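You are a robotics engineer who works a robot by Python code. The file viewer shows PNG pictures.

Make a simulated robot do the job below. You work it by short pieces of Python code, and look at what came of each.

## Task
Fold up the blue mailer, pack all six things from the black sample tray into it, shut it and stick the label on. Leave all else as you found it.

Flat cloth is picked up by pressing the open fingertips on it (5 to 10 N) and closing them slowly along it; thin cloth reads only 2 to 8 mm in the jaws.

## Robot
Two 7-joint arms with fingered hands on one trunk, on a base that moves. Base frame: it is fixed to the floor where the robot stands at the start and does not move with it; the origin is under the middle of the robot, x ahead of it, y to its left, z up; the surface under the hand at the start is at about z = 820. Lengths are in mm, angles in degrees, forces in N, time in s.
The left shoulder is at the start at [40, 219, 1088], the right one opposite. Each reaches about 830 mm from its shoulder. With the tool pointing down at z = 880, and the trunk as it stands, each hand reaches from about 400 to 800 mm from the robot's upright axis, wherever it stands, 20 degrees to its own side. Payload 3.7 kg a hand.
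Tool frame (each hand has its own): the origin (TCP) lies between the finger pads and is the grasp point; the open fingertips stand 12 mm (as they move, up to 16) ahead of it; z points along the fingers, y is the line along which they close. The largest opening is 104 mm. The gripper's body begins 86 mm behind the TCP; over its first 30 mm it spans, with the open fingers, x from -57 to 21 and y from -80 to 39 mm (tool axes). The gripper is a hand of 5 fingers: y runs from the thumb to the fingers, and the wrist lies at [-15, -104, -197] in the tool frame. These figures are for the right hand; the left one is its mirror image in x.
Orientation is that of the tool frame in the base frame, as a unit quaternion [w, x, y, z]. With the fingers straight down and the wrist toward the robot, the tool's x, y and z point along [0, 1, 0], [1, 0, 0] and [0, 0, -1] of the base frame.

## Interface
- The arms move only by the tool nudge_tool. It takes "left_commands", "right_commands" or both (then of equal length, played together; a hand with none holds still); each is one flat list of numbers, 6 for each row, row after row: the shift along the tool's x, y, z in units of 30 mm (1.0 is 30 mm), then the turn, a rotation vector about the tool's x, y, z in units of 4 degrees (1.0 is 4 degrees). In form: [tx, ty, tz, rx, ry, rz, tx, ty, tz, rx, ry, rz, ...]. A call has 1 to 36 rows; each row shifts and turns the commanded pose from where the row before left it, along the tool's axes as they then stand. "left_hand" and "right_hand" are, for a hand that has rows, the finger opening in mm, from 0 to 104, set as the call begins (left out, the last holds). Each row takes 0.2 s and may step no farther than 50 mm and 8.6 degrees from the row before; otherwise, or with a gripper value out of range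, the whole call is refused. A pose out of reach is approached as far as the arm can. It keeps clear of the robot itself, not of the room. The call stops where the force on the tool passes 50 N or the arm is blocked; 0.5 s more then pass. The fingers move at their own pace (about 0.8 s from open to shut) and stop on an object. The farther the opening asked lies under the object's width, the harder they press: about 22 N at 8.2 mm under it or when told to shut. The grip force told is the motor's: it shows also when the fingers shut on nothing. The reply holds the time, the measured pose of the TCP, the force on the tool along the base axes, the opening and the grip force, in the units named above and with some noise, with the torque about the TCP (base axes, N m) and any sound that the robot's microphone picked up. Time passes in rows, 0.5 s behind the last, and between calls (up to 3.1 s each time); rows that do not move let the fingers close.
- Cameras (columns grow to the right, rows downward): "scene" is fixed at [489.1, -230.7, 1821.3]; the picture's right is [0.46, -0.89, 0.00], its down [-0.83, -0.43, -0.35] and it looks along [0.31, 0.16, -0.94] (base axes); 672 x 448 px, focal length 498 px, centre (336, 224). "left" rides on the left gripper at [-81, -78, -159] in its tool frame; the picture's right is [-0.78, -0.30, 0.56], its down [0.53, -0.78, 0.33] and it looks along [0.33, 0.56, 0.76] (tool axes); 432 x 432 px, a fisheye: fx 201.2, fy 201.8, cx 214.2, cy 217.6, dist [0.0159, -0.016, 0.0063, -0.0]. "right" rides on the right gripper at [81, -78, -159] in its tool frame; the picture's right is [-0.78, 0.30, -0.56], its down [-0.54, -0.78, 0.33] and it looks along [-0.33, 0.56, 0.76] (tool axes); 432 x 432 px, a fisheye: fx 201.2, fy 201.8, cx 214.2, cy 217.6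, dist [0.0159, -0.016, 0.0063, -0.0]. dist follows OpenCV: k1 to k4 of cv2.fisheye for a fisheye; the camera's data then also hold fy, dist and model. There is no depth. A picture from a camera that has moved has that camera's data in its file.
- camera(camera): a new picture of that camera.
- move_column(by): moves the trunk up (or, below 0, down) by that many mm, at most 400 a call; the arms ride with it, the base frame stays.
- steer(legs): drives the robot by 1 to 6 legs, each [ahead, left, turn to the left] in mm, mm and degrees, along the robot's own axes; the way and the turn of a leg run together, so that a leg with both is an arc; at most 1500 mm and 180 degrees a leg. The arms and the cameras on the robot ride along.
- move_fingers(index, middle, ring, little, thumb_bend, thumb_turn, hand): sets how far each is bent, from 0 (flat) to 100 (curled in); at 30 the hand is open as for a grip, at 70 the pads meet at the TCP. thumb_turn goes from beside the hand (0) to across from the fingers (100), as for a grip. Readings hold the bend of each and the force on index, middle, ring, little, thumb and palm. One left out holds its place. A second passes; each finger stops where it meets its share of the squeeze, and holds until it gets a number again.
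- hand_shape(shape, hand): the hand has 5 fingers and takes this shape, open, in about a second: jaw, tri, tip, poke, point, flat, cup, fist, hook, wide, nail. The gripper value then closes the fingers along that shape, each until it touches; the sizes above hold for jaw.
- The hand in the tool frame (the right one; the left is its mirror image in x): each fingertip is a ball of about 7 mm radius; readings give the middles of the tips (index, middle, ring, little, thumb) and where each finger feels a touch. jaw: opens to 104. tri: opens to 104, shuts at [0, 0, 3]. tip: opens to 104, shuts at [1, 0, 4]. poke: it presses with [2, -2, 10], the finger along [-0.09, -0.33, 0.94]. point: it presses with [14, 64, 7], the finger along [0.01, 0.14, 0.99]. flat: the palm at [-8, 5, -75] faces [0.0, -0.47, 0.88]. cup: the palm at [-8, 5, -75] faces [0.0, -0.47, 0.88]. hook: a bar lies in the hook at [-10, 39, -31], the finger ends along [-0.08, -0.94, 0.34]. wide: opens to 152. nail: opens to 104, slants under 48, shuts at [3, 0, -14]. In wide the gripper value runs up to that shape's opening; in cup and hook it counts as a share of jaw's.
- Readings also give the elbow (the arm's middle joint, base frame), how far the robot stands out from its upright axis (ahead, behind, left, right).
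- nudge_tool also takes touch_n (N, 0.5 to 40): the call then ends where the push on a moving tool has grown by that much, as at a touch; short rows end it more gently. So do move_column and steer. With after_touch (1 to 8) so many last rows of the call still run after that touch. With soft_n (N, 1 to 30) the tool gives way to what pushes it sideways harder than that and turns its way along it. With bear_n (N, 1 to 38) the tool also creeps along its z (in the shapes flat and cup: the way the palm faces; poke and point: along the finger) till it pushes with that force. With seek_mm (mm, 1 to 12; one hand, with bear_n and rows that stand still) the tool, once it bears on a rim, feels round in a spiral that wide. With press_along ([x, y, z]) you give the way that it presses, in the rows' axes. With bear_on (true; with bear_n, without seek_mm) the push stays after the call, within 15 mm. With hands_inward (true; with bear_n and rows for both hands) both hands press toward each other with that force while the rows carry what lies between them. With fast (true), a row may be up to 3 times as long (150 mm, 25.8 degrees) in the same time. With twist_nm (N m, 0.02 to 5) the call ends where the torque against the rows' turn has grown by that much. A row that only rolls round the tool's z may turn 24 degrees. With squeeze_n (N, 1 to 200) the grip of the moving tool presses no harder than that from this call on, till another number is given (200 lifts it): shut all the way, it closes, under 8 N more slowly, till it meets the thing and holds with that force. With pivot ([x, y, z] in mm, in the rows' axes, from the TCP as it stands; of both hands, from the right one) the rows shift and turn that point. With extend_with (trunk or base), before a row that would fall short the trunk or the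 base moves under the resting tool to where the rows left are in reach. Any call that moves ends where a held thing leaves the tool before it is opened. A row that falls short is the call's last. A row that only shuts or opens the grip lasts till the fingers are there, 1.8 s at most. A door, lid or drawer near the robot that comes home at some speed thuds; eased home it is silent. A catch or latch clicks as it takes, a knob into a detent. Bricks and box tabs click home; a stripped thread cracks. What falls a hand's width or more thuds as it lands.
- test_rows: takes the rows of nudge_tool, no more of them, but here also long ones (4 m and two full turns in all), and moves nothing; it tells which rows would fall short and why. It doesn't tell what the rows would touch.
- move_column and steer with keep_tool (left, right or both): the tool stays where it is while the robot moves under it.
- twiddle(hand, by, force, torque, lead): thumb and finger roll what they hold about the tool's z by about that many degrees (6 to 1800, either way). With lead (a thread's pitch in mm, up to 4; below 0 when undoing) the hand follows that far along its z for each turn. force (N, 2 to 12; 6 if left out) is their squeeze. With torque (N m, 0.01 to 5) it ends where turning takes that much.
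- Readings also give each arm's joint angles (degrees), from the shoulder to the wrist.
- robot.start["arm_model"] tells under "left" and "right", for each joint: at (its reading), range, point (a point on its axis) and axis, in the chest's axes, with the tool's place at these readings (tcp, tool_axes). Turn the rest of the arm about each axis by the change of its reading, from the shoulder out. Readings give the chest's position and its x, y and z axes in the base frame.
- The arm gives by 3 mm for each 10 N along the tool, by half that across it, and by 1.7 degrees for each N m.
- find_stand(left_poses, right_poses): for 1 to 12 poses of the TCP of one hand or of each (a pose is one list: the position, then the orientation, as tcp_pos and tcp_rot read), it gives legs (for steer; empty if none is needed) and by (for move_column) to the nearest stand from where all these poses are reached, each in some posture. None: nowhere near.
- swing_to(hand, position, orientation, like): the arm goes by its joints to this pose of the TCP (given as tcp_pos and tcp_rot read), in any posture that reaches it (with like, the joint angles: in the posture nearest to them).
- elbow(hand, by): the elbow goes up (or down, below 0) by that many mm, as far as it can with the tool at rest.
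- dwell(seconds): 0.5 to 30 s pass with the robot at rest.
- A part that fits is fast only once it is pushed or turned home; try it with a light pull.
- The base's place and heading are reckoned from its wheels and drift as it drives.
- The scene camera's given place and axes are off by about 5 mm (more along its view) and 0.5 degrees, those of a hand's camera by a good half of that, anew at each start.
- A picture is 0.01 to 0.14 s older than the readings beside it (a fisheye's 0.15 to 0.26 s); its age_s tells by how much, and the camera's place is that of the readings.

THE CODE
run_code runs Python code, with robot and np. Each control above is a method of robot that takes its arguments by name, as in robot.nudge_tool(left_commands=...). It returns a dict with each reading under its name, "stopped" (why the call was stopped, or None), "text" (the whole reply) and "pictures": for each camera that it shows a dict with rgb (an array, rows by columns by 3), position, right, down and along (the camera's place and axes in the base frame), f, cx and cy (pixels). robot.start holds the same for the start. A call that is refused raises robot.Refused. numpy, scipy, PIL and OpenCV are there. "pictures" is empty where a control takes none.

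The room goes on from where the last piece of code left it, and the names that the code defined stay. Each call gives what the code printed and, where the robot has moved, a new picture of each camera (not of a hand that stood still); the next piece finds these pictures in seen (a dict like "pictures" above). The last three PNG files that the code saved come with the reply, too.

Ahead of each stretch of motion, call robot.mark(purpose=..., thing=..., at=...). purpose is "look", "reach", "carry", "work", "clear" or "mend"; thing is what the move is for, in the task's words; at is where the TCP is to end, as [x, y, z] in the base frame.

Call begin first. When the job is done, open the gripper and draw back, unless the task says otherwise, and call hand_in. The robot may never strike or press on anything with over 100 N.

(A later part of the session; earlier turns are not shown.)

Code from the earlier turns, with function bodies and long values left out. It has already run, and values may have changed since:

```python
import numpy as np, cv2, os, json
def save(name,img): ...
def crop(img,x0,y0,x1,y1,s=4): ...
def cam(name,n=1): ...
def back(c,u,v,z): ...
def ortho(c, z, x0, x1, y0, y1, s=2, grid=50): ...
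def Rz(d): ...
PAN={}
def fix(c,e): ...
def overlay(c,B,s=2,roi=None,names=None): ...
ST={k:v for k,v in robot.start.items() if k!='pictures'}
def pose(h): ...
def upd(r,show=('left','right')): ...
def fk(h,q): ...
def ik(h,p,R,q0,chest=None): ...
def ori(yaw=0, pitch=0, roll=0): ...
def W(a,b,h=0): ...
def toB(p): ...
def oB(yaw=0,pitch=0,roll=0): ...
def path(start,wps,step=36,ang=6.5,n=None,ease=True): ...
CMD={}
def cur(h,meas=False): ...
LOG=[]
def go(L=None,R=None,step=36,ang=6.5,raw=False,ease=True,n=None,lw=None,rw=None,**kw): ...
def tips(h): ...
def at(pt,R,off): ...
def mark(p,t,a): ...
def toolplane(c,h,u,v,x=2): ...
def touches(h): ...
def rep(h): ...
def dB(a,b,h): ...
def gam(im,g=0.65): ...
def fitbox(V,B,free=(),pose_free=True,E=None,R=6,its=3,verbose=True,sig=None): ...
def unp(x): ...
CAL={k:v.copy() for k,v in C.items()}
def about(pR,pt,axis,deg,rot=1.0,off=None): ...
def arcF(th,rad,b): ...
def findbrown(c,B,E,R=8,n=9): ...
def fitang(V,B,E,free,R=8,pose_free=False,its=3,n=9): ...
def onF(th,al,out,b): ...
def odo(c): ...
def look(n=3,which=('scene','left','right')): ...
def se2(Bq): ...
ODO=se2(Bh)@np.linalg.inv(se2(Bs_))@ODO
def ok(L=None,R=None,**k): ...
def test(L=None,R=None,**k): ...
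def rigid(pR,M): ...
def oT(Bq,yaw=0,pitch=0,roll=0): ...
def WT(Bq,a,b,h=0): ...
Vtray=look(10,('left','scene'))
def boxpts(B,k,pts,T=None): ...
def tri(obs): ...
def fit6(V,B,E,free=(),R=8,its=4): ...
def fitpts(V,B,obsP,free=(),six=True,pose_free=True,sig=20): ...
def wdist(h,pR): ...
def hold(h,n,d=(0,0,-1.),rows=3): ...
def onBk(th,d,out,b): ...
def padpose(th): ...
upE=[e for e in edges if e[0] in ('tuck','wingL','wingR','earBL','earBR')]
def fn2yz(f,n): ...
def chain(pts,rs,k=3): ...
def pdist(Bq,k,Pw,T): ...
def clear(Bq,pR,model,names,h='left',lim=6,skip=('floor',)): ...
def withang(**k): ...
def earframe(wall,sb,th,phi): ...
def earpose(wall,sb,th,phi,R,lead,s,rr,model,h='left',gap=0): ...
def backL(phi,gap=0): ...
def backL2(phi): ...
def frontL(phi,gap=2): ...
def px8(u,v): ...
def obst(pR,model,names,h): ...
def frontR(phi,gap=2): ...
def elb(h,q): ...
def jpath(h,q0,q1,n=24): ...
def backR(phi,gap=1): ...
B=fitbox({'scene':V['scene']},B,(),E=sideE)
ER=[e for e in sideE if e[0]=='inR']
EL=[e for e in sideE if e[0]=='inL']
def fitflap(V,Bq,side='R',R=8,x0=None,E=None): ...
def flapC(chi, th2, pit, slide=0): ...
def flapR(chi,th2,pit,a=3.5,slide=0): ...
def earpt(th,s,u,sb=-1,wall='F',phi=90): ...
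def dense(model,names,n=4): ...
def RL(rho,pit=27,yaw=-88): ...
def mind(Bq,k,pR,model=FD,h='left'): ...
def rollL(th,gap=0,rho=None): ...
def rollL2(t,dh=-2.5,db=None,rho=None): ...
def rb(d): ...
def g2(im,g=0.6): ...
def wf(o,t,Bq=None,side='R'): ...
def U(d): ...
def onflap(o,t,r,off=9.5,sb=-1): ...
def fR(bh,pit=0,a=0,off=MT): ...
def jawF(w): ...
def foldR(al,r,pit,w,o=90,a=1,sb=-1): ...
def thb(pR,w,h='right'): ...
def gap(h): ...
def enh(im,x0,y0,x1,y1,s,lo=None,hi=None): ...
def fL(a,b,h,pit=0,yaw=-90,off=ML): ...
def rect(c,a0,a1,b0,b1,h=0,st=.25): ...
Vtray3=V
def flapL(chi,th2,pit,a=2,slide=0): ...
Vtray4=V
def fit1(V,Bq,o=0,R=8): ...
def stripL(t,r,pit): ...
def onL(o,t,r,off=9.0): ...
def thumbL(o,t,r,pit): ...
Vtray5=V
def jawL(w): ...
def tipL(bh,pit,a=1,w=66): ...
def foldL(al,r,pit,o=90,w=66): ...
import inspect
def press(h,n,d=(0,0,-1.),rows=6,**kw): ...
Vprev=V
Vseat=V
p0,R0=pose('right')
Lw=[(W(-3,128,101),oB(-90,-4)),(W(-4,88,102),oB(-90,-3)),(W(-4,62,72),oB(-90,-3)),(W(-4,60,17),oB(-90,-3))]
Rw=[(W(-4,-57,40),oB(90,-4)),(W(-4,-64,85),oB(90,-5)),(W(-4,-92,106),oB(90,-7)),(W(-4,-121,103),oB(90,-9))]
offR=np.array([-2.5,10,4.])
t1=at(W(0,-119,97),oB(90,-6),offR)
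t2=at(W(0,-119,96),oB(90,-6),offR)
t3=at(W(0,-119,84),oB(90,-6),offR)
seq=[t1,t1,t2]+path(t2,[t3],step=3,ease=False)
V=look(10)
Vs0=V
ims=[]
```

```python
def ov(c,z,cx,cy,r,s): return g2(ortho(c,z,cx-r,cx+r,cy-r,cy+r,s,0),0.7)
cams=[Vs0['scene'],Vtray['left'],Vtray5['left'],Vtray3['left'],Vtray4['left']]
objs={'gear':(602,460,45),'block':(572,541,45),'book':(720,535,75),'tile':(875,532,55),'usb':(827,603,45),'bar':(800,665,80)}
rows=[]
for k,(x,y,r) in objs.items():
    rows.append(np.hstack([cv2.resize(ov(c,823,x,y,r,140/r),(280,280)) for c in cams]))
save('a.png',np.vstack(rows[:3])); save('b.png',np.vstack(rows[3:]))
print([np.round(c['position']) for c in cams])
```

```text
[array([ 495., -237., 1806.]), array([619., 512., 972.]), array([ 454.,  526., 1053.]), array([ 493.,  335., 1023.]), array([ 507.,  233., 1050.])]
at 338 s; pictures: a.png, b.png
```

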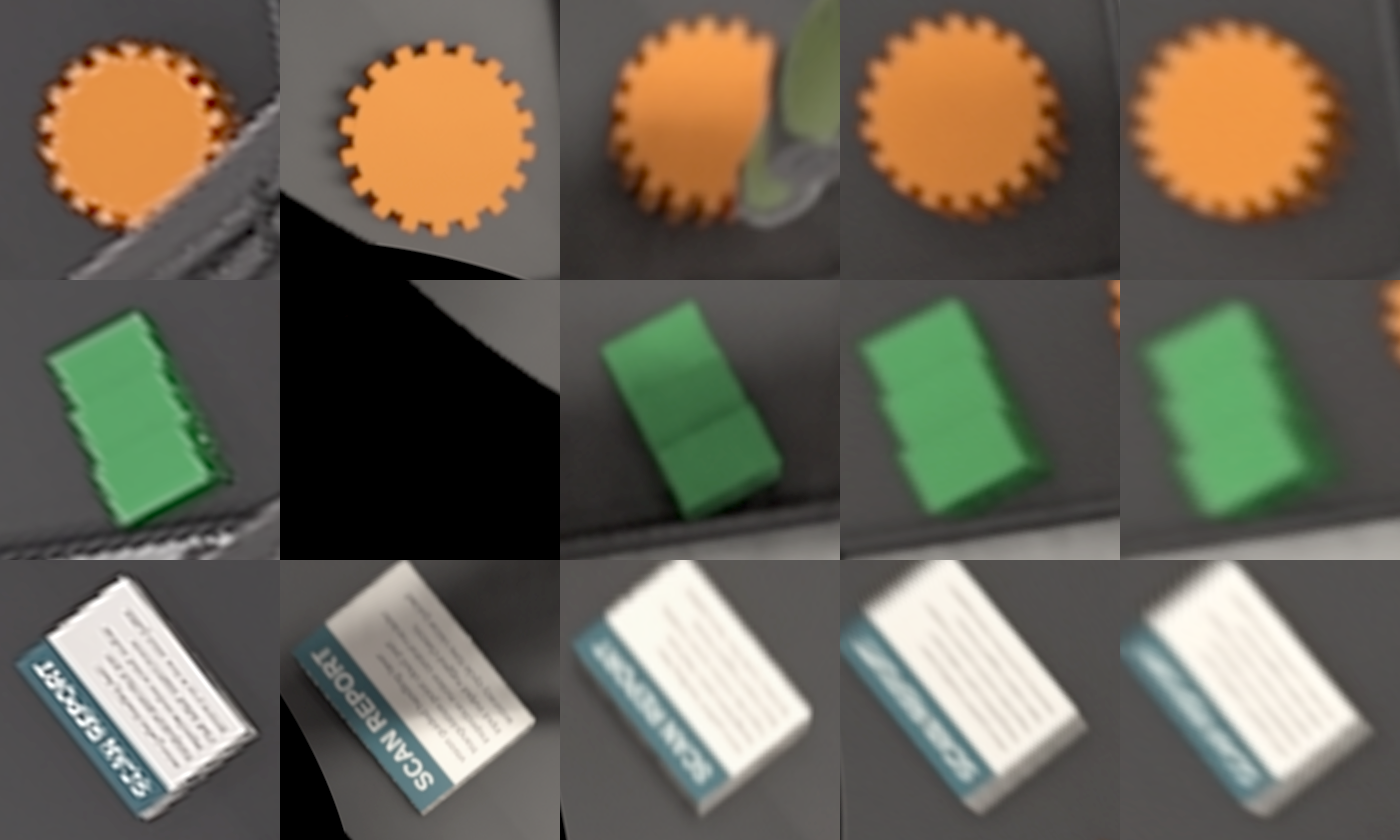

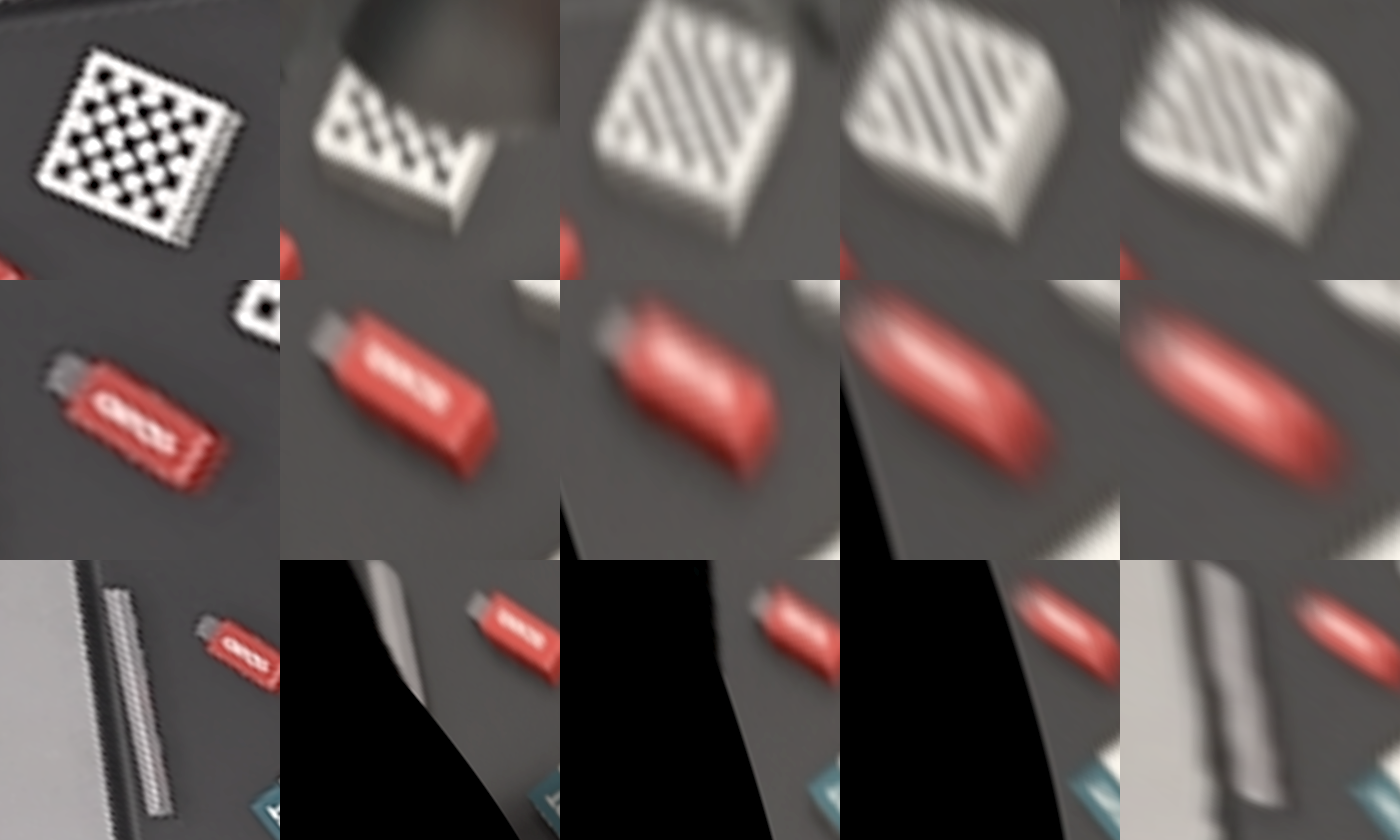

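```python
am=robot.start['arm_model']['left']; print([(j['at'],j['range']) for j in am['joints']] if 'joints' in am else am)
c=Vs0['scene']
for u,v in [(0,270),(100,318),(200,365),(300,410),(0,75),(58,0)]: print(np.round(back(c,u,v,820)),np.round(toB(back(c,u,v,820))))
save('s.png',g2(ortho(c,820,100,1100,-500,900,0.8,100),0.8))
print(ST['left_joint angles'],ST['right_joint angles'])
```

```text
{'at': [58.35, 53.46, -29.16, 111.56, 57.28, -99.18, 34.91], 'range': [[-66.0, 170.0], [-23.0, 147.0], [-147.0, 147.0], [2.0, 144.0], [-164.0, 164.0], [-115.0, 115.0], [-172.0, 172.0]], 'point': [[37.9, 150.0, 0.7], [37.9, 218.6, 0.8], [86.1, 295.0, -28.8], [214.6, 467.7, -87.1], [281.3, 427.5, -31.2], [390.5, 314.9, 91.4], [423.8, 314.9, 47.6]], 'axis': [[0.0, -1.0, -0.0005], [0.5231, -0.0005, 0.8523], [-0.5074, -0.8036, 0.311], [0.343, -0.5195, -0.7826], [-0.5487, 0.5654, -0.6158], [-0.4561, -0.8198, -0.3463], [-0.6042, -0.0005, 0.7968]], 'slides': [False, False, False, False, False, False, False], 'tcp': [495.6, 300.0, -105.5], 'tool_axes': [[0.0, 1.0, 0.0006], [1.0, 0.0, 0.003], [0.003, 0.0006, -1.0]]}
[418. 500. 820.] [-131.  467.   -3.]
[434. 258. 820.] [-148.  226.   -3.]
[450.  34. 820.] [-162.    1.   -3.]
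[ 468. -175.  820.] [-172. -208.   -3.]
[791. 824. 820.] [282. 740.  -3.]
[1039.  849.  820.] [530. 731.  -3.]
[59.6, 37.3, -61.9, 112.3, 84.5, -74.6, -24.6] [79.9, 52.6, -69.8, 115.7, 103.7, -75.9, -27.3]
at 338 s; pictures: s.png
```

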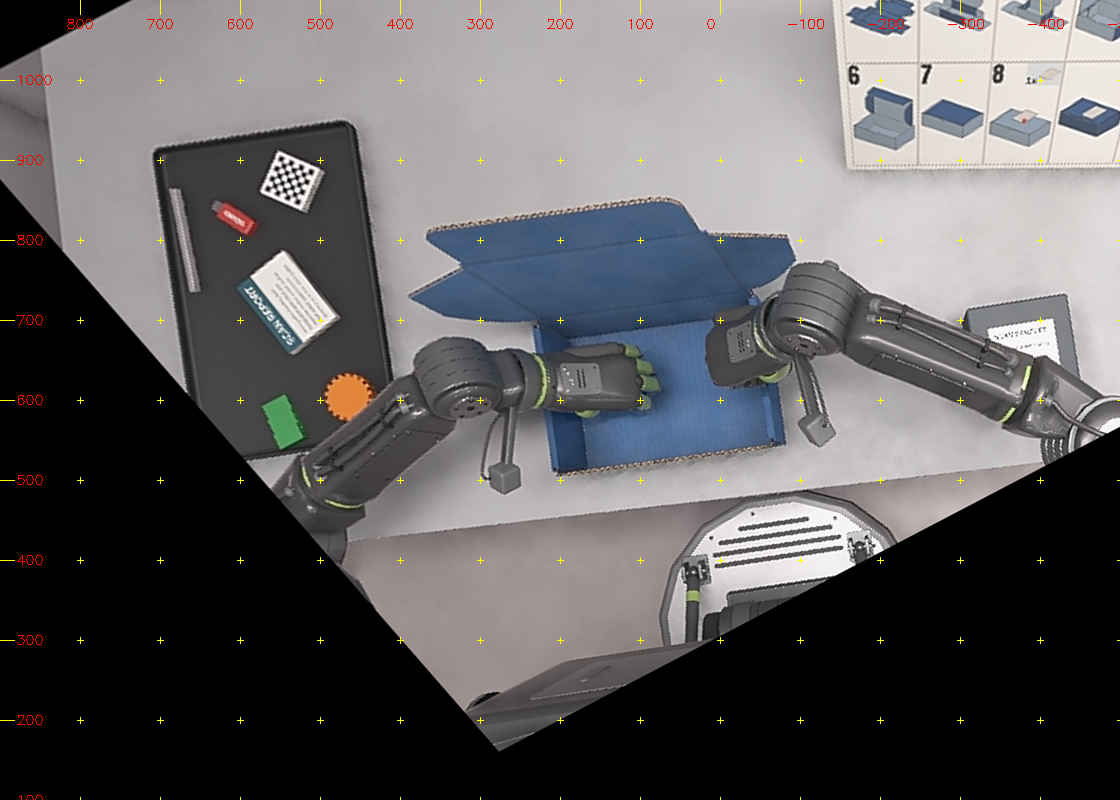

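```python
G={'gear':(602,460,-65),'block':(570,541,-65),'book':(719,533,-52),'tile':(867,525,-22),'usb':(822,594,-33),'bar':(797,660,-80),'boxR':(*W(-10,-50)[:2],-82.4),'boxL':(*W(-30,55)[:2],-82.4)}
q0=np.array(ST['left_joint angles'])
for sx,sy,hd in [(215,300,-5),(225,330,0),(230,300,0),(220,340,-10),(225,280,-12)]:
    ch=(np.array([sx+1.8,sy,1089.5]),Rz(hd)); print(sx,sy,hd)
    for k,(x,y,yw) in G.items():
        out=[]
        for z in (835,950):
            q,e,ea=ik('left',np.array([x,y,z]),ori(yw),q0,ch); el=ch[0]+ch[1]@fk('left',q)[2][3]
            out.append(f"{np.round(q).astype(int).tolist()} e{e:.0f} el{np.round(el).astype(int).tolist()}")
        print('   ',k,' | '.join(out))
```

```text
215 300 -5
    gear [50, 71, -57, 127, 82, -57, -9] e0 el[399, 798, 1020] | [64, 68, -48, 127, 96, -73, -4] e0 el[422, 792, 1046]
    block [-2, 53, 11, 129, 83, -86, -28] e0 el[308, 769, 903] | [67, 90, -55, 129, 112, -65, -23] e0 el[319, 829, 1095]
    book [53, 66, -54, 103, 87, -59, -18] e0 el[421, 785, 1012] | [66, 64, -48, 103, 92, -76, -13] e0 el[441, 780, 1041]
    tile [63, 43, -55, 75, 63, -62, 7] e0 el[512, 701, 993] | [76, 43, -55, 75, 68, -75, 8] e0 el[528, 699, 1045]
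    usb [59, 56, -53, 79, 79, -61, -13] e0 el[465, 753, 1003] | [72, 56, -51, 79, 81, -75, -10] e0 el[482, 750, 1044]
    bar [67, 48, -49, 44, 99, -91, -83] e0 el[504, 720, 1016] | [80, 48, -49, 44, 98, -102, -76] e0 el[515, 720, 1067]
    boxR [68, -15, -73, 68, 62, -65, -2] e0 el[546, 391, 982] | [82, -16, -67, 68, 71, -73, 2] e0 el[561, 383, 1055]
    boxL [61, 3, -70, 98, 58, -73, 7] e0 el[554, 489, 943] | [76, 1, -65, 98, 70, -80, 12] e0 el[582, 476, 1024]
225 330 0
    gear [51, 57, -56, 126, 75, -64, -4] e0 el[417, 805, 980] | [67, 55, -50, 126, 90, -77, 2] e0 el[450, 799, 1026]
    block [50, 77, -60, 130, 90, -53, -19] e0 el[337, 855, 1044] | [64, 76, -48, 130, 104, -70, -13] e0 el[353, 852, 1062]
    book [55, 55, -54, 103, 80, -64, -13] e0 el[434, 798, 988] | [69, 53, -50, 103, 87, -78, -8] e0 el[457, 794, 1030]
    tile [66, 34, -58, 73, 59, -64, 10] e0 el[518, 711, 989] | [78, 34, -57, 73, 65, -75, 10] e0 el[534, 711, 1046]
    usb [62, 47, -55, 79, 74, -63, -9] e0 el[472, 769, 993] | [74, 46, -53, 80, 78, -76, -6] e0 el[490, 768, 1041]
    bar [68, 41, -51, 48, 98, -89, -79] e0 el[502, 745, 1010] | [81, 41, -50, 48, 98, -99, -71] e0 el[513, 745, 1062]
    boxR [79, -21, -90, 62, 79, -49, 1] e10 el[549, 416, 1037] | [98, -21, -90, 62, 97, -51, 1] e10 el[550, 416, 1133]
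    boxL [62, -7, -73, 89, 58, -71, 5] e0 el[545, 491, 951] | [78, -9, -67, 89, 70, -78, 10] e0 el[569, 480, 1032]
230 300 0
    gear [50, 63, -56, 127, 80, -61, -9] e0 el[397, 795, 999] | [65, 61, -48, 127, 94, -76, -3] e0 el[426, 789, 1034]
    block [52, 83, -63, 128, 96, -50, -27] e0 el[318, 832, 1065] | [64, 83, -50, 128, 109, -68, -20] e0 el[326, 831, 1078]
    book [54, 59, -54, 102, 84, -63, -17] e0 el[421, 782, 997] | [68, 58, -49, 102, 90, -77, -12] e0 el[444, 778, 1033]
    tile [65, 38, -57, 74, 62, -63, 7] e0 el[512, 699, 990] | [78, 37, -56, 74, 67, -75, 8] e0 el[528, 698, 1045]
    usb [61, 50, -54, 78, 78, -62, -13] e0 el[465, 751, 996] | [74, 50, -52, 79, 80, -76, -10] e0 el[482, 750, 1042]
    bar [69, 42, -50, 43, 98, -92, -83] e0 el[504, 720, 1015] | [82, 42, -50, 43, 98, -102, -76] e0 el[515, 720, 1068]
    boxR [67, -20, -74, 65, 62, -64, -3] e0 el[540, 390, 984] | [85, -21, -71, 66, 76, -69, 1] e0 el[558, 387, 1069]
    boxL [61, -2, -72, 96, 58, -73, 6] e0 el[550, 489, 943] | [77, -4, -66, 96, 71, -79, 12] e0 el[578, 477, 1025]
220 340 -10
    gear [48, 72, -57, 133, 75, -56, 3] e0 el[441, 824, 1021] | [64, 70, -48, 133, 92, -72, 6] e0 el[464, 816, 1049]
    block [-6, 46, 17, 136, 77, -91, -22] e0 el[334, 778, 873] | [69, 94, -56, 136, 109, -62, -13] e0 el[350, 862, 1103]
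    book [51, 71, -55, 110, 83, -56, -8] e0 el[448, 821, 1025] | [65, 69, -48, 110, 91, -73, -4] e0 el[466, 815, 1049]
    tile [60, 48, -53, 83, 59, -64, 16] e0 el[532, 736, 988] | [73, 48, -53, 83, 65, -77, 16] e0 el[551, 733, 1039]
    usb [55, 63, -53, 89, 77, -58, -3] e0 el[481, 795, 1010] | [69, 62, -49, 89, 80, -74, -1] e0 el[499, 790, 1044]
    bar [58, 58, -46, 61, 103, -85, -73] e0 el[501, 778, 1008] | [73, 58, -46, 62, 102, -98, -65] e0 el[517, 775, 1050]
    boxR [69, -16, -72, 63, 61, -63, 1] e0 el[556, 394, 989] | [83, -17, -67, 63, 70, -71, 3] e0 el[569, 386, 1061]
    boxL [61, 2, -70, 95, 55, -73, 11] e0 el[573, 490, 944] | [77, 0, -65, 95, 67, -80, 16] e0 el[599, 476, 1025]
225 280 -12
    gear [-3, 53, 9, 133, 76, -83, -18] e0 el[373, 734, 902] | [67, 89, -54, 133, 105, -63, -9] e0 el[397, 791, 1094]
    block [-10, 35, 37, 132, 80, -106, -36] e0 el[322, 680, 839] | [78, 108, -67, 132, 119, -63, -31] e0 el[296, 802, 1116]
    book [53, 84, -61, 109, 96, -48, -21] e0 el[421, 782, 1066] | [64, 83, -51, 109, 101, -68, -16] e0 el[428, 781, 1078]
    tile [57, 59, -52, 84, 67, -60, 10] e0 el[516, 711, 1004] | [71, 59, -50, 84, 71, -75, 10] e0 el[533, 707, 1044]
    usb [53, 73, -54, 87, 88, -54, -13] e0 el[465, 758, 1034] | [66, 72, -48, 87, 88, -72, -10] e0 el[478, 753, 1057]
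    bar [57, 63, -44, 54, 106, -90, -83] e0 el[503, 728, 1018] | [73, 63, -45, 54, 103, -102, -74] e0 el[516, 725, 1059]
    boxR [65, -3, -70, 83, 57, -69, 7] e0 el[585, 393, 962] | [79, -4, -66, 83, 68, -77, 10] e0 el[605, 381, 1038]
    boxL [58, 13, -67, 109, 55, -76, 13] e0 el[584, 485, 930] | [74, 12, -62, 109, 69, -83, 19] e0 el[617, 468, 1013]
at 338 s; pictures: none, as the robot has not moved
```

```python
p0,R0=pose('left'); CMD['left']=(p0+[0,0,-7.],R0); CMD.pop('right',None)
Lw=[(W(-4,60,45),oB(-90,-3)),(W(-6,66,95),oB(-88,-2)),(W(-14,120,128),oB(-78,0)),(np.array([548,258,945.]),ori(-50))]
Rw=[(W(-6,-130,125),oB(88,-4)),(W(-50,-200,170),oB(70,2)),(np.array([520,-330,1010.]),ori(45,10))]
if ok(L=Lw,R=Rw):
    mark('clear','mailer',Lw[-1][0])
    r=go(L=Lw,R=Rw,lw=76); print(r['left_elbow'],r['right_elbow'],r['stands out'])
```

```text
11 rows: every row is in reach
t 341.7 stopped: None | left joints allow a turn about the tool's z of: [190.0, -50.0] / right joints allow a turn about the tool's z of: [30.0, -100.0]
  left pos [548.3, 256.6, 941.9] F [-0.4, -0.1, -0.9] M [0.0, 0.01, -0.02] w 76.0 ff [0.1, 0.0, 0.1, 0.0, 0.0, 0.1] gf 0.0
  right pos [521.4, -328.8, 1008.1] F [0.3, 0.0, 0.3] M [0.02, -0.04, -0.02] w 6.9 ff [0.0, 0.0, 0.0, 0.0, 0.0, 0.0] gf 0.0
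   left rows 11 box [-34.7 209.1 119. ] err [ 0.3 -1.4 -3.1] 1.0
   right rows 11 box [-139.4 -367.5  185.2] err [ 1.4  1.2 -1.9] 0.2
[292.2, 532.3, 1043.7] [161.6, -495.3, 1100.7] [430.0, 390.0, 588.0, 553.0]
at 342 s; pictures: scene, right, left
```

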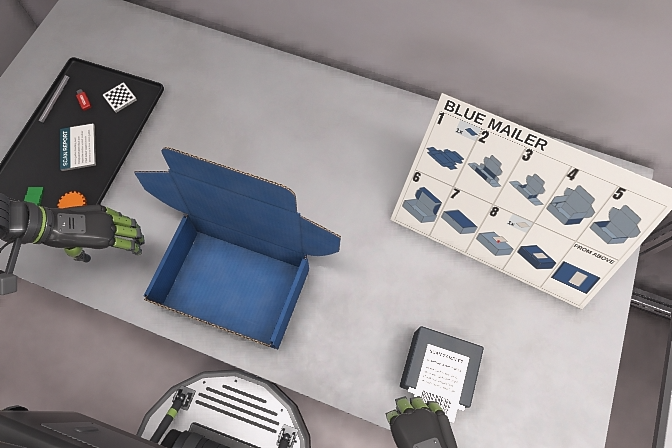

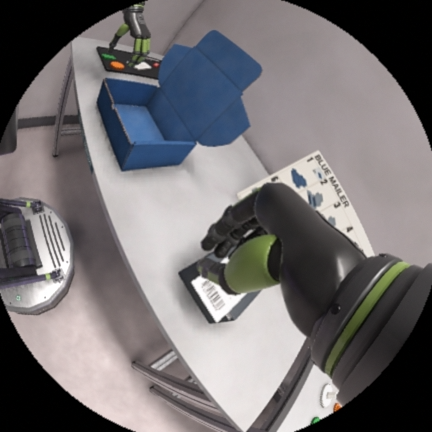

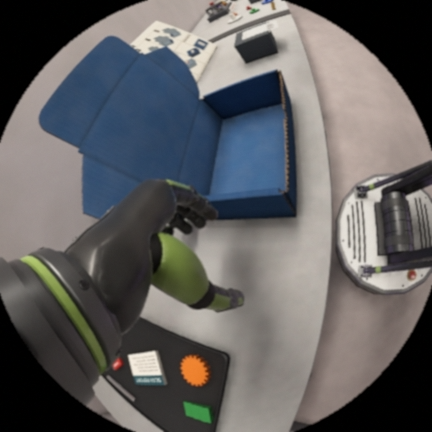

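```python
Vbox=look(8)
c=Vbox['right']; print([np.round(back(c,u,v,0)) for u,v in [(55,156),(135,375),(10,125),(55,122)]])
save('r.png',g2(crop(c['rgb'],0,0,280,320,3),0.7))
save('f.png',np.hstack([g2(ortho(Vbox[k],0,-400,1000,-400,1100,0.42,200),0.8) for k in ('left','right')]))
```

```text
[array([445., 740.,   0.]), array([ 569., -710.,    0.]), array([  33., 1103.,    0.]), array([ 431., 1125.,    0.])]
at 342 s; pictures: r.png, f.png
```

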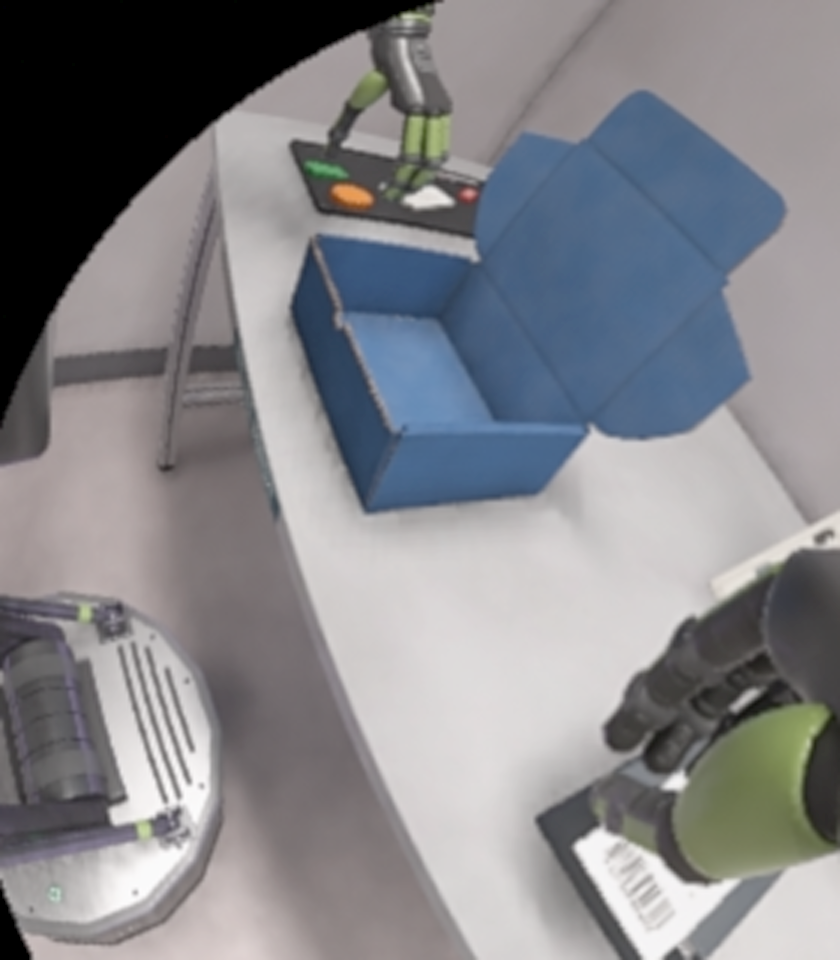

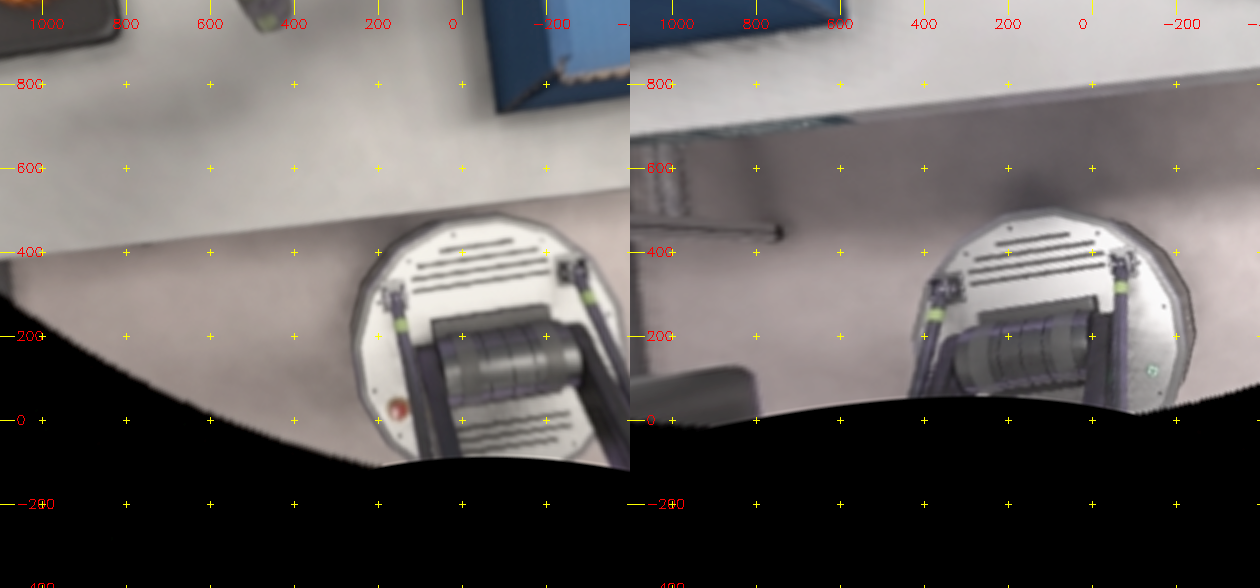

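```python
mark('reach','orange gear in the sample tray',[600,470,945])
r=robot.steer(legs=[[-2,299,-14.6]]); upd(r); LOG.append(r); CMD.clear(); print(r['robot x, y, heading'])
Vg=look(6)
save('l.png',np.hstack([g2(ortho(Vg[k],832,500,980,400,780,1.8,50),0.7) for k in ('left','scene')]))
```

```text
t 344.2 stopped: None | 
  left pos [587.7, 472.6, 941.9] F [0.2, -0.6, 0.1] M [0.01, 0.0, 0.0] w 76.0 ff [0.0, 0.0, 0.0, 0.0, 0.0, 0.0] gf 0.1
  right pos [420.7, -86.9, 1008.9] F [-0.1, -0.3, -0.4] M [-0.02, 0.0, -0.02] w 6.9 ff [0.0, 0.0, 0.0, 0.0, 0.0, 0.0] gf 0.1
[212.4, 307.8, -5.5]
at 344 s; pictures: scene, right, left, l.png
```

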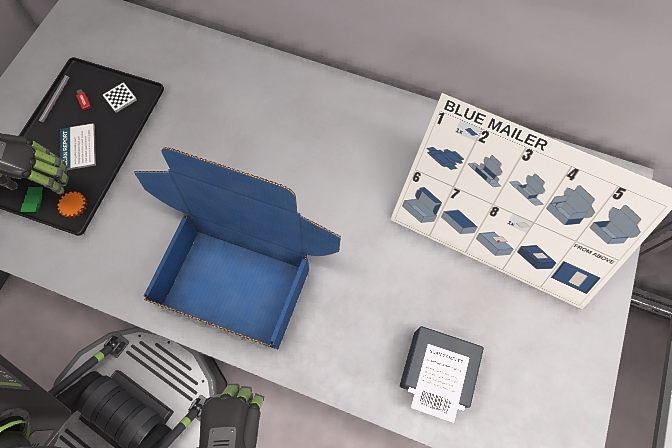

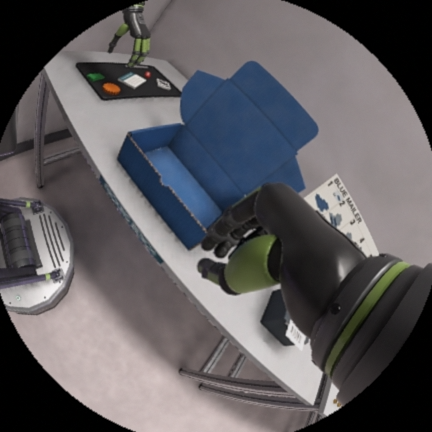

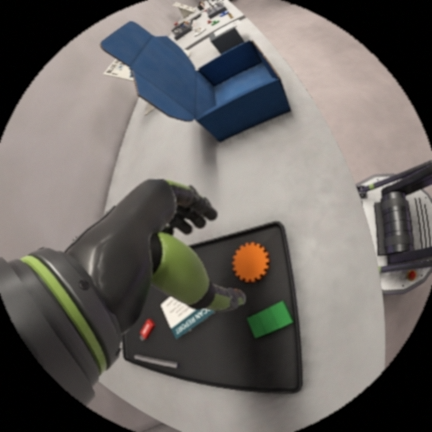

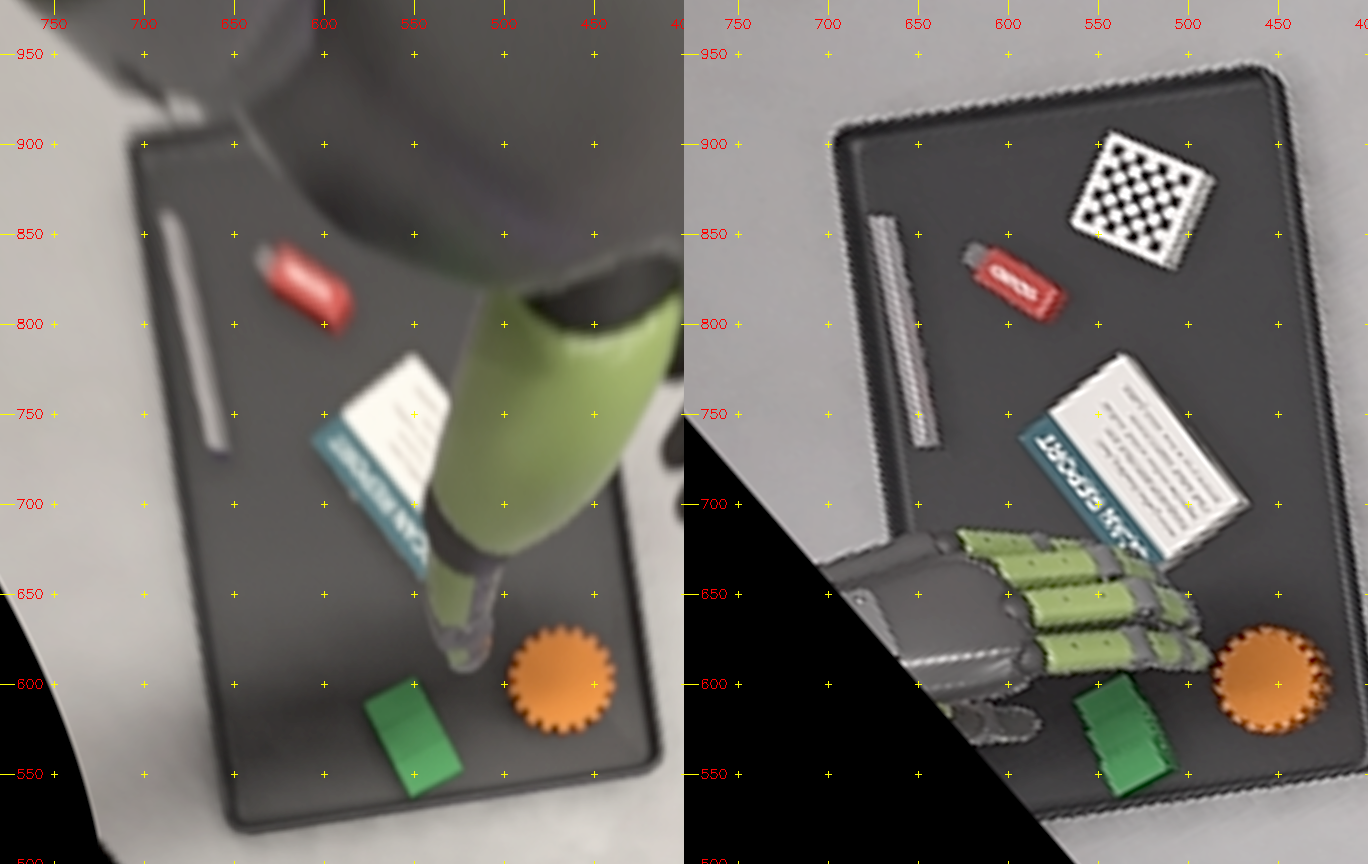

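```python
print(upE); print(EL); print(ER)
for k in ('front','back','lid','wingL','tuck','outL','earFL'): print(k,PAN[k])
B['ang'].update(outL=90,topL=90,inL=90,earFL=90,earBL=90,wingL=0)
save('l.png',overlay(Vg['left'],B,4,(90,10,310,160)))
save('s.png',overlay(Vg['scene'],B,4,(120,130,360,360)))
```

```text
[('tuck', (409, 85), (409, -85)), ('earBL', (95, 207), (143, 207)), ('wingL', (248, 191.5), (295, 191.5)), ('wingL', (303, 184.3), (323, 127)), ('tuck', (340, 113.9), (382, 113.1)), ('earBR', (95, -207), (143, -207)), ('wingR', (248, -191.5), (295, -191.5)), ('wingR', (303, -184.3), (323, -127)), ('tuck', (340, -113.9), (382, -113.1))]
[('inL', (82.2, 225), (79.3, 292)), ('inL', (-82.2, 225), (-79.3, 292)), ('inL', (25, 299), (-25, 299))]
[('inR', (82.2, -225), (79.3, -292)), ('inR', (-82.2, -225), (-79.3, -292)), ('inR', (25, -299), (-25, -299))]
front ('floor', (-85.3, 0), (0, 1), [(-85.3, 126.5), (-166.3, 126.5), (-166.3, 10.5), (-159, 7.4), (-155.8, 0), (-159, -7.4), (-166.3, -10.5), (-166.3, -126.5), (-85.3, -126.5)])
back ('floor', (85.3, 0), (0, -1), [(85.3, 126.5), (167.5, 126.5), (167.5, -126.5), (85.3, -126.5)])
lid ('back', (167.5, 0), (0, -1), [(167.5, 118.5), (333, 118.5), (333, -118.5), (167.5, -118.5)])
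wingL ('lid', (0, 118.5), (1, 0), [(170, 118.5), (172, 129), (181, 144), (198, 162), (219, 178), (242, 191.5), (300.5, 191.5), (326, 118.5)])
tuck ('lid', (333, 0), (0, -1), [(333, 114), (388, 113), (402, 107), (409, 92), (409, -92), (402, -107), (388, -113), (333, -114)])
outL ('floor', (0, 129.0), (1, 0), [(85.3, 129.0), (85.3, 212), (-85.3, 212), (-85.3, 129.0)])
earFL ('front', (0, 126.5), (1, 0), [(-88, 126.5), (-89, 207), (-149, 207), (-161, 181), (-165, 126.5)])
at 344 s; pictures: l.png, s.png
```

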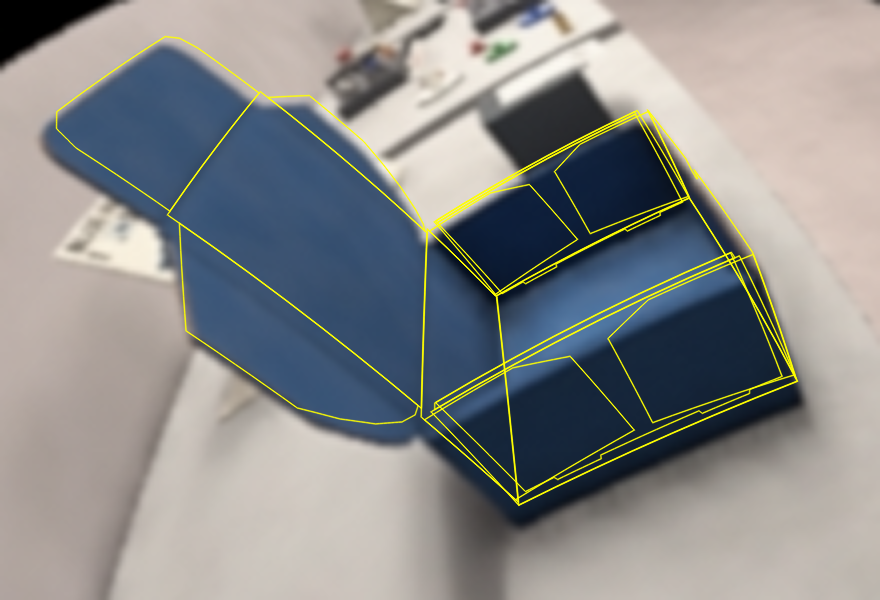

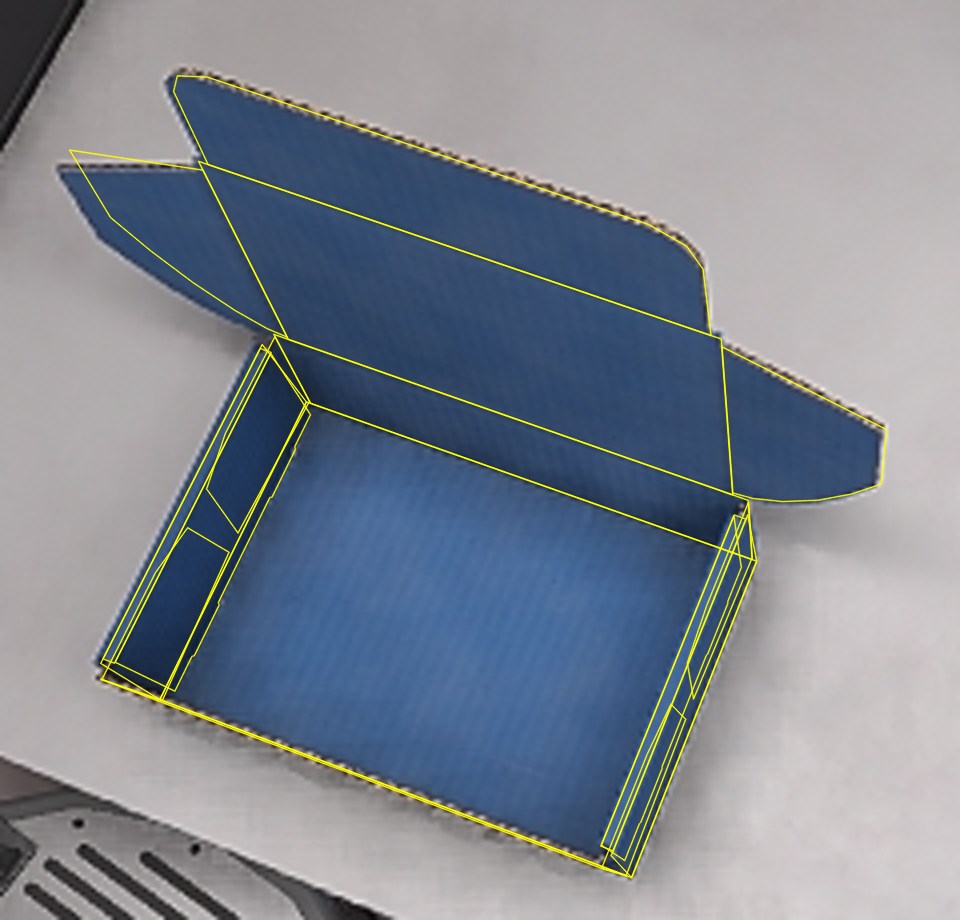

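```python
c=Vg['left']
for u,v in [(220.1,141.4),(290.4,109.6)]: print(np.round(toB(back(c,u,v,820)),1))
EB=[('outL',(80,129),(-80,129)),('front',(-166.3,120),(-166.3,15)),('front',(-166.3,-15),(-166.3,-120)),('outR',(80,-212),(-80,-212)),('tuck',(409,85),(409,-85)),('wingL',(248,191.5),(295,191.5)),('wingL',(200,163.5),(240,190.3)),('wingR',(248,-191.5),(295,-191.5)),('tuck',(340,113.9),(382,113.1)),('tuck',(340,-113.9),(382,-113.1)),('floor',(85.3,110),(85.3,-110))]
Bs=fitbox({'scene':Vg['scene']},B,free=('front','back','lid','wingL','wingR','tuck'),E=EB,R=5); print(Bs['ang'])
Bq=dict(Bs); Bq['ang']=dict(Bs['ang']); Bq['y']+=12
Bl=fitbox({'left':Vg['left']},Bq,E=EB,R=3)
Br=fitbox({'right':Vg['right']},Bq,E=EB,R=4)
save('l.png',overlay(Vg['left'],Bl,4,(90,10,310,160))); save('r.png',overlay(Vg['right'],Br,4,(100,50,330,260)))
def blob(c,z,cx,cy,r,test,s=4):
    im=ortho(c,z,cx-r,cx+r,cy-r,cy+r,s,0); m=test(im.astype(int)).astype(np.uint8)
    n,lab,st,ce=cv2.connectedComponentsWithStats(m); i=1+np.argmax(st[1:,4]); ys,xs=np.nonzero(lab==i)
    P=np.c_[cx+r-(ys+.5)/s,cy+r-(xs+.5)/s].astype(np.float32); (x,y),(w,h),a=cv2.minAreaRect(P)
    if w<h: w,h,a=h,w,a+90
    return np.round([x,y,w,h,(a+90)%180-90],1)
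org=lambda m:(m[...,0]>m[...,2]+50); grn=lambda m:(m[...,1]>m[...,0]+20)&(m[...,1]>m[...,2]+15)
for k in ('left','scene'): print(k,blob(Vg[k],829,602,462,42,org),blob(Vg[k],830,570,545,42,grn))
```

```text
[ 84.4 142.3  -2.9]
[-82.2 139.2  -2.9]
{'scene': 50} cost 3.1 [609.01  54.49   7.74  89.25  86.12  -2.34   6.99   4.57   1.55]
{'front': np.float64(89.24798869780541), 'earFL': 90, 'earFR': 90, 'back': np.float64(86.11813487707353), 'lid': np.float64(-2.34203595129324), 'wingL': np.float64(6.993522434723202), 'earBL': 90, 'earBR': 90, 'outR': 90, 'topR': 90, 'inR': 90, 'outL': 90, 'topL': 90, 'inL': 90, 'wingR': np.float64(4.570784805906231), 'tuck': np.float64(1.5505415855723075)}
{'left': 42} cost 10.4 [606.72  76.35   9.27]
{'right': 34} cost 1.6 [612.04  63.83   8.56]
left [603.1 467.1  61.   60.4   1.6] [570.6 550.3  60.8  35.6  26.9]
scene [602.4 456.4  61.8  60.4 -66.8] [570.8 537.2  60.9  40.2  26.6]
at 344 s; pictures: l.png, r.png
```

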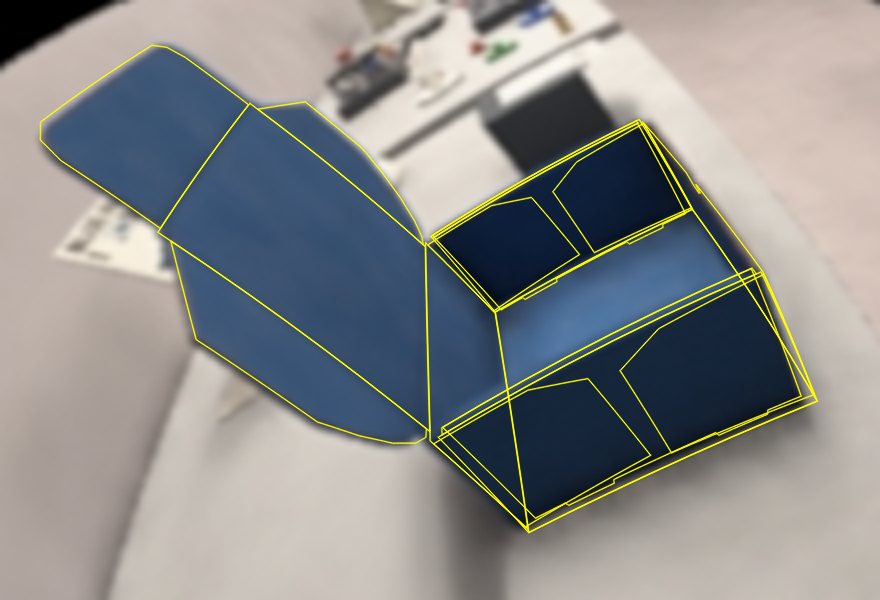

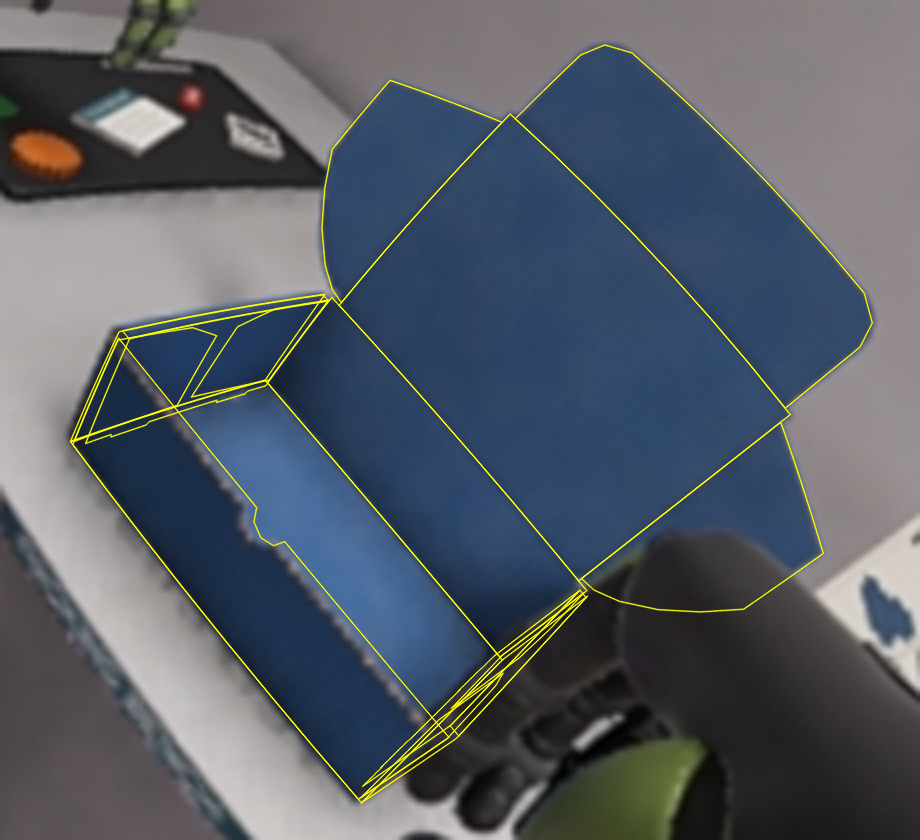

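```python
ODO[:3,3]+=[0,12,0]
B.update(x=610.,y=67.,yaw=8.5); B['ang']=dict(Bs['ang'])
save('l.png',np.hstack([g2(ortho(Vg['left'],z,510,680,400,590,3.6,20),0.5) for z in (823,835)]))
print(np.round(Vg['left']['position']))
save('a.png',g2(ortho(Vtray['left'],823,510,700,380,560,4,20),0.5))
```

```text
[ 483.  509. 1101.]
at 344 s; pictures: l.png, a.png
```

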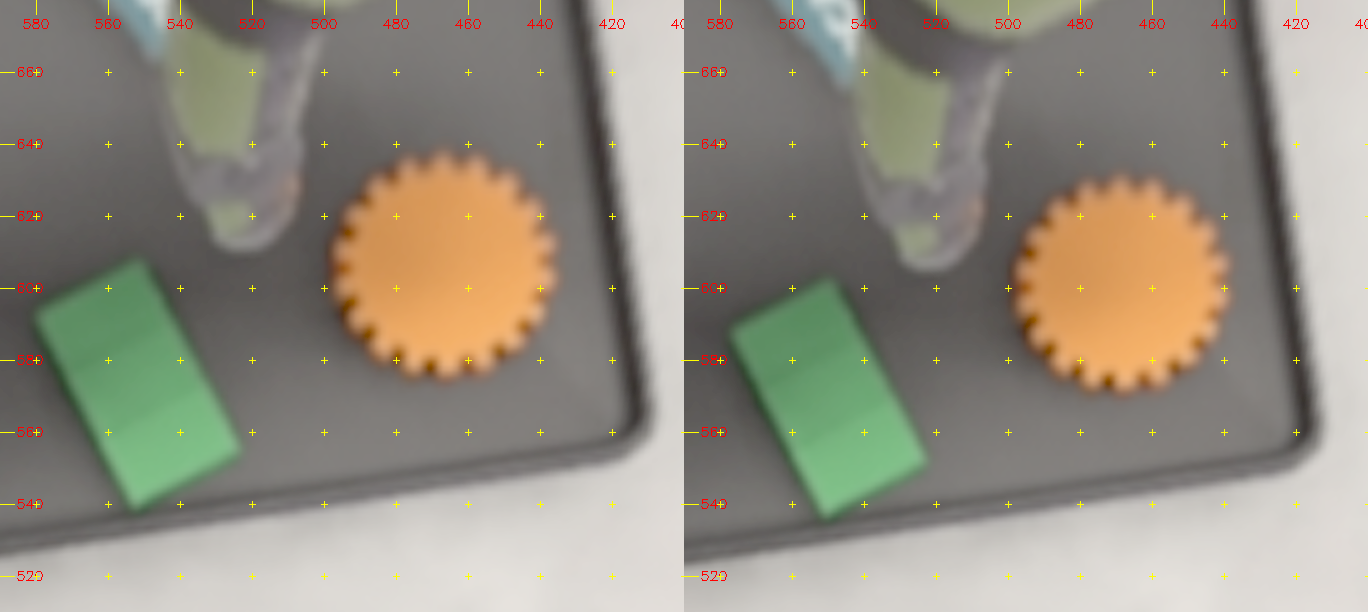

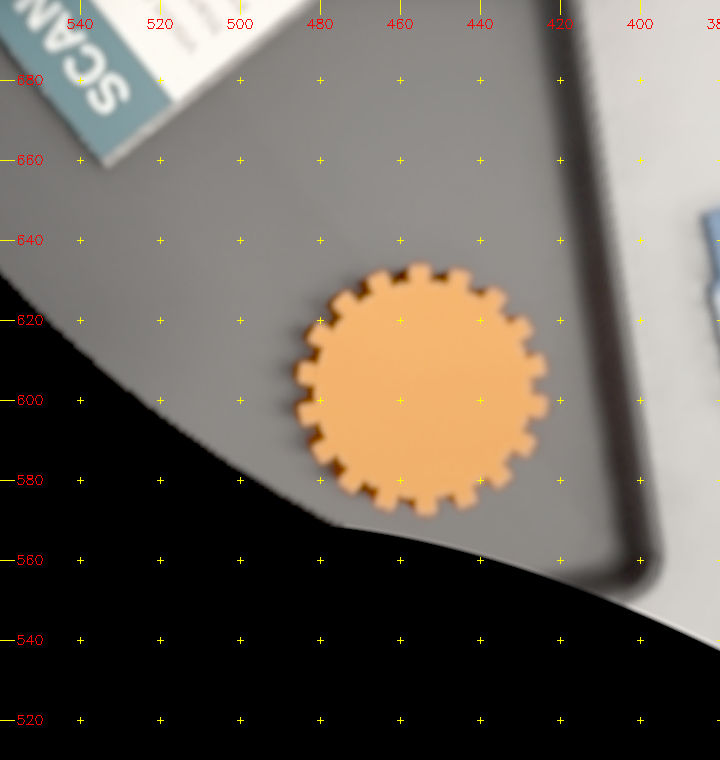

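```python
def P(x,y,z,yaw,dx=0,pit=0): 
    R=ori(yaw,pit); return (np.array([x,y,z],float)-R[:,0]*dx,R)
gz=P(603,467.5,850,-25,2)
mark('reach','orange gear',gz[0]-[0,0,12])
r=robot.hand_shape(shape='tri',hand='left'); upd(r,('left',)); LOG.append(r)
Lw=[P(601,468,885,-30,2),gz]
if ok(L=Lw,step=28):
    r=go(L=Lw,step=28,lw=74); print(ST['left_fingertips'],np.round(tips('left'),1))
def drawtips(c,h,z,cx,cy,r,s=5,grid=20):
    im=g2(ortho(c,z,cx-r,cx+r,cy-r,cy+r,s,grid),0.6)
    for t in tips(h): 
        if t[2]<tips(h)[:,2].min()+12: cv2.circle(im,(int((cy+r-t[1])*s),int((cx+r-t[0])*s)),int(7*s),(0,255,255),1,cv2.LINE_AA)
    return im
V=look(3,('left',)); save('l.png',drawtips(V['left'],'left',831,603,467,75)); print(blob(V['left'],831,602,465,42,org))
```

```text
t 345.1 stopped: None | 
  left pos [587.5, 472.2, 942.0] F [-0.4, 0.2, 0.2] M [0.05, 0.0, -0.02] w 97.8 ff [0.0, 0.1, 0.0, 0.0, 0.1, 0.0] gf 0.1
8 rows: every row is in reach
t 347.3 stopped: None | left joints allow a turn about the tool's z of: [230.0, -100.0]
  left pos [603.4, 463.5, 851.8] F [-0.7, 0.0, 0.3] M [-0.03, 0.01, 0.01] w 73.0 ff [0.0, 0.0, 0.1, 0.1, 0.0, 0.0] gf 0.2
   left rows 8 box [ 52.1 393.1  28.9] err [ 1.2 -2.2  1.8] 0.1
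[[-8.2, 43.3, 4.7], [9.5, 44.3, 3.9], [25.1, -7.2, -54.8], [36.3, -7.9, -61.8], [0.2, -45.3, 3.2]] [[639.2 437.7 847.2]
 [647.6 453.3 848. ]
 [607.5 489.4 906.6]
 [611.6 499.8 913.5]
 [562.5 482.9 848.5]]
[602.2 465.1  62.2  60.    0. ]
at 347 s; pictures: scene, left, l.png
```

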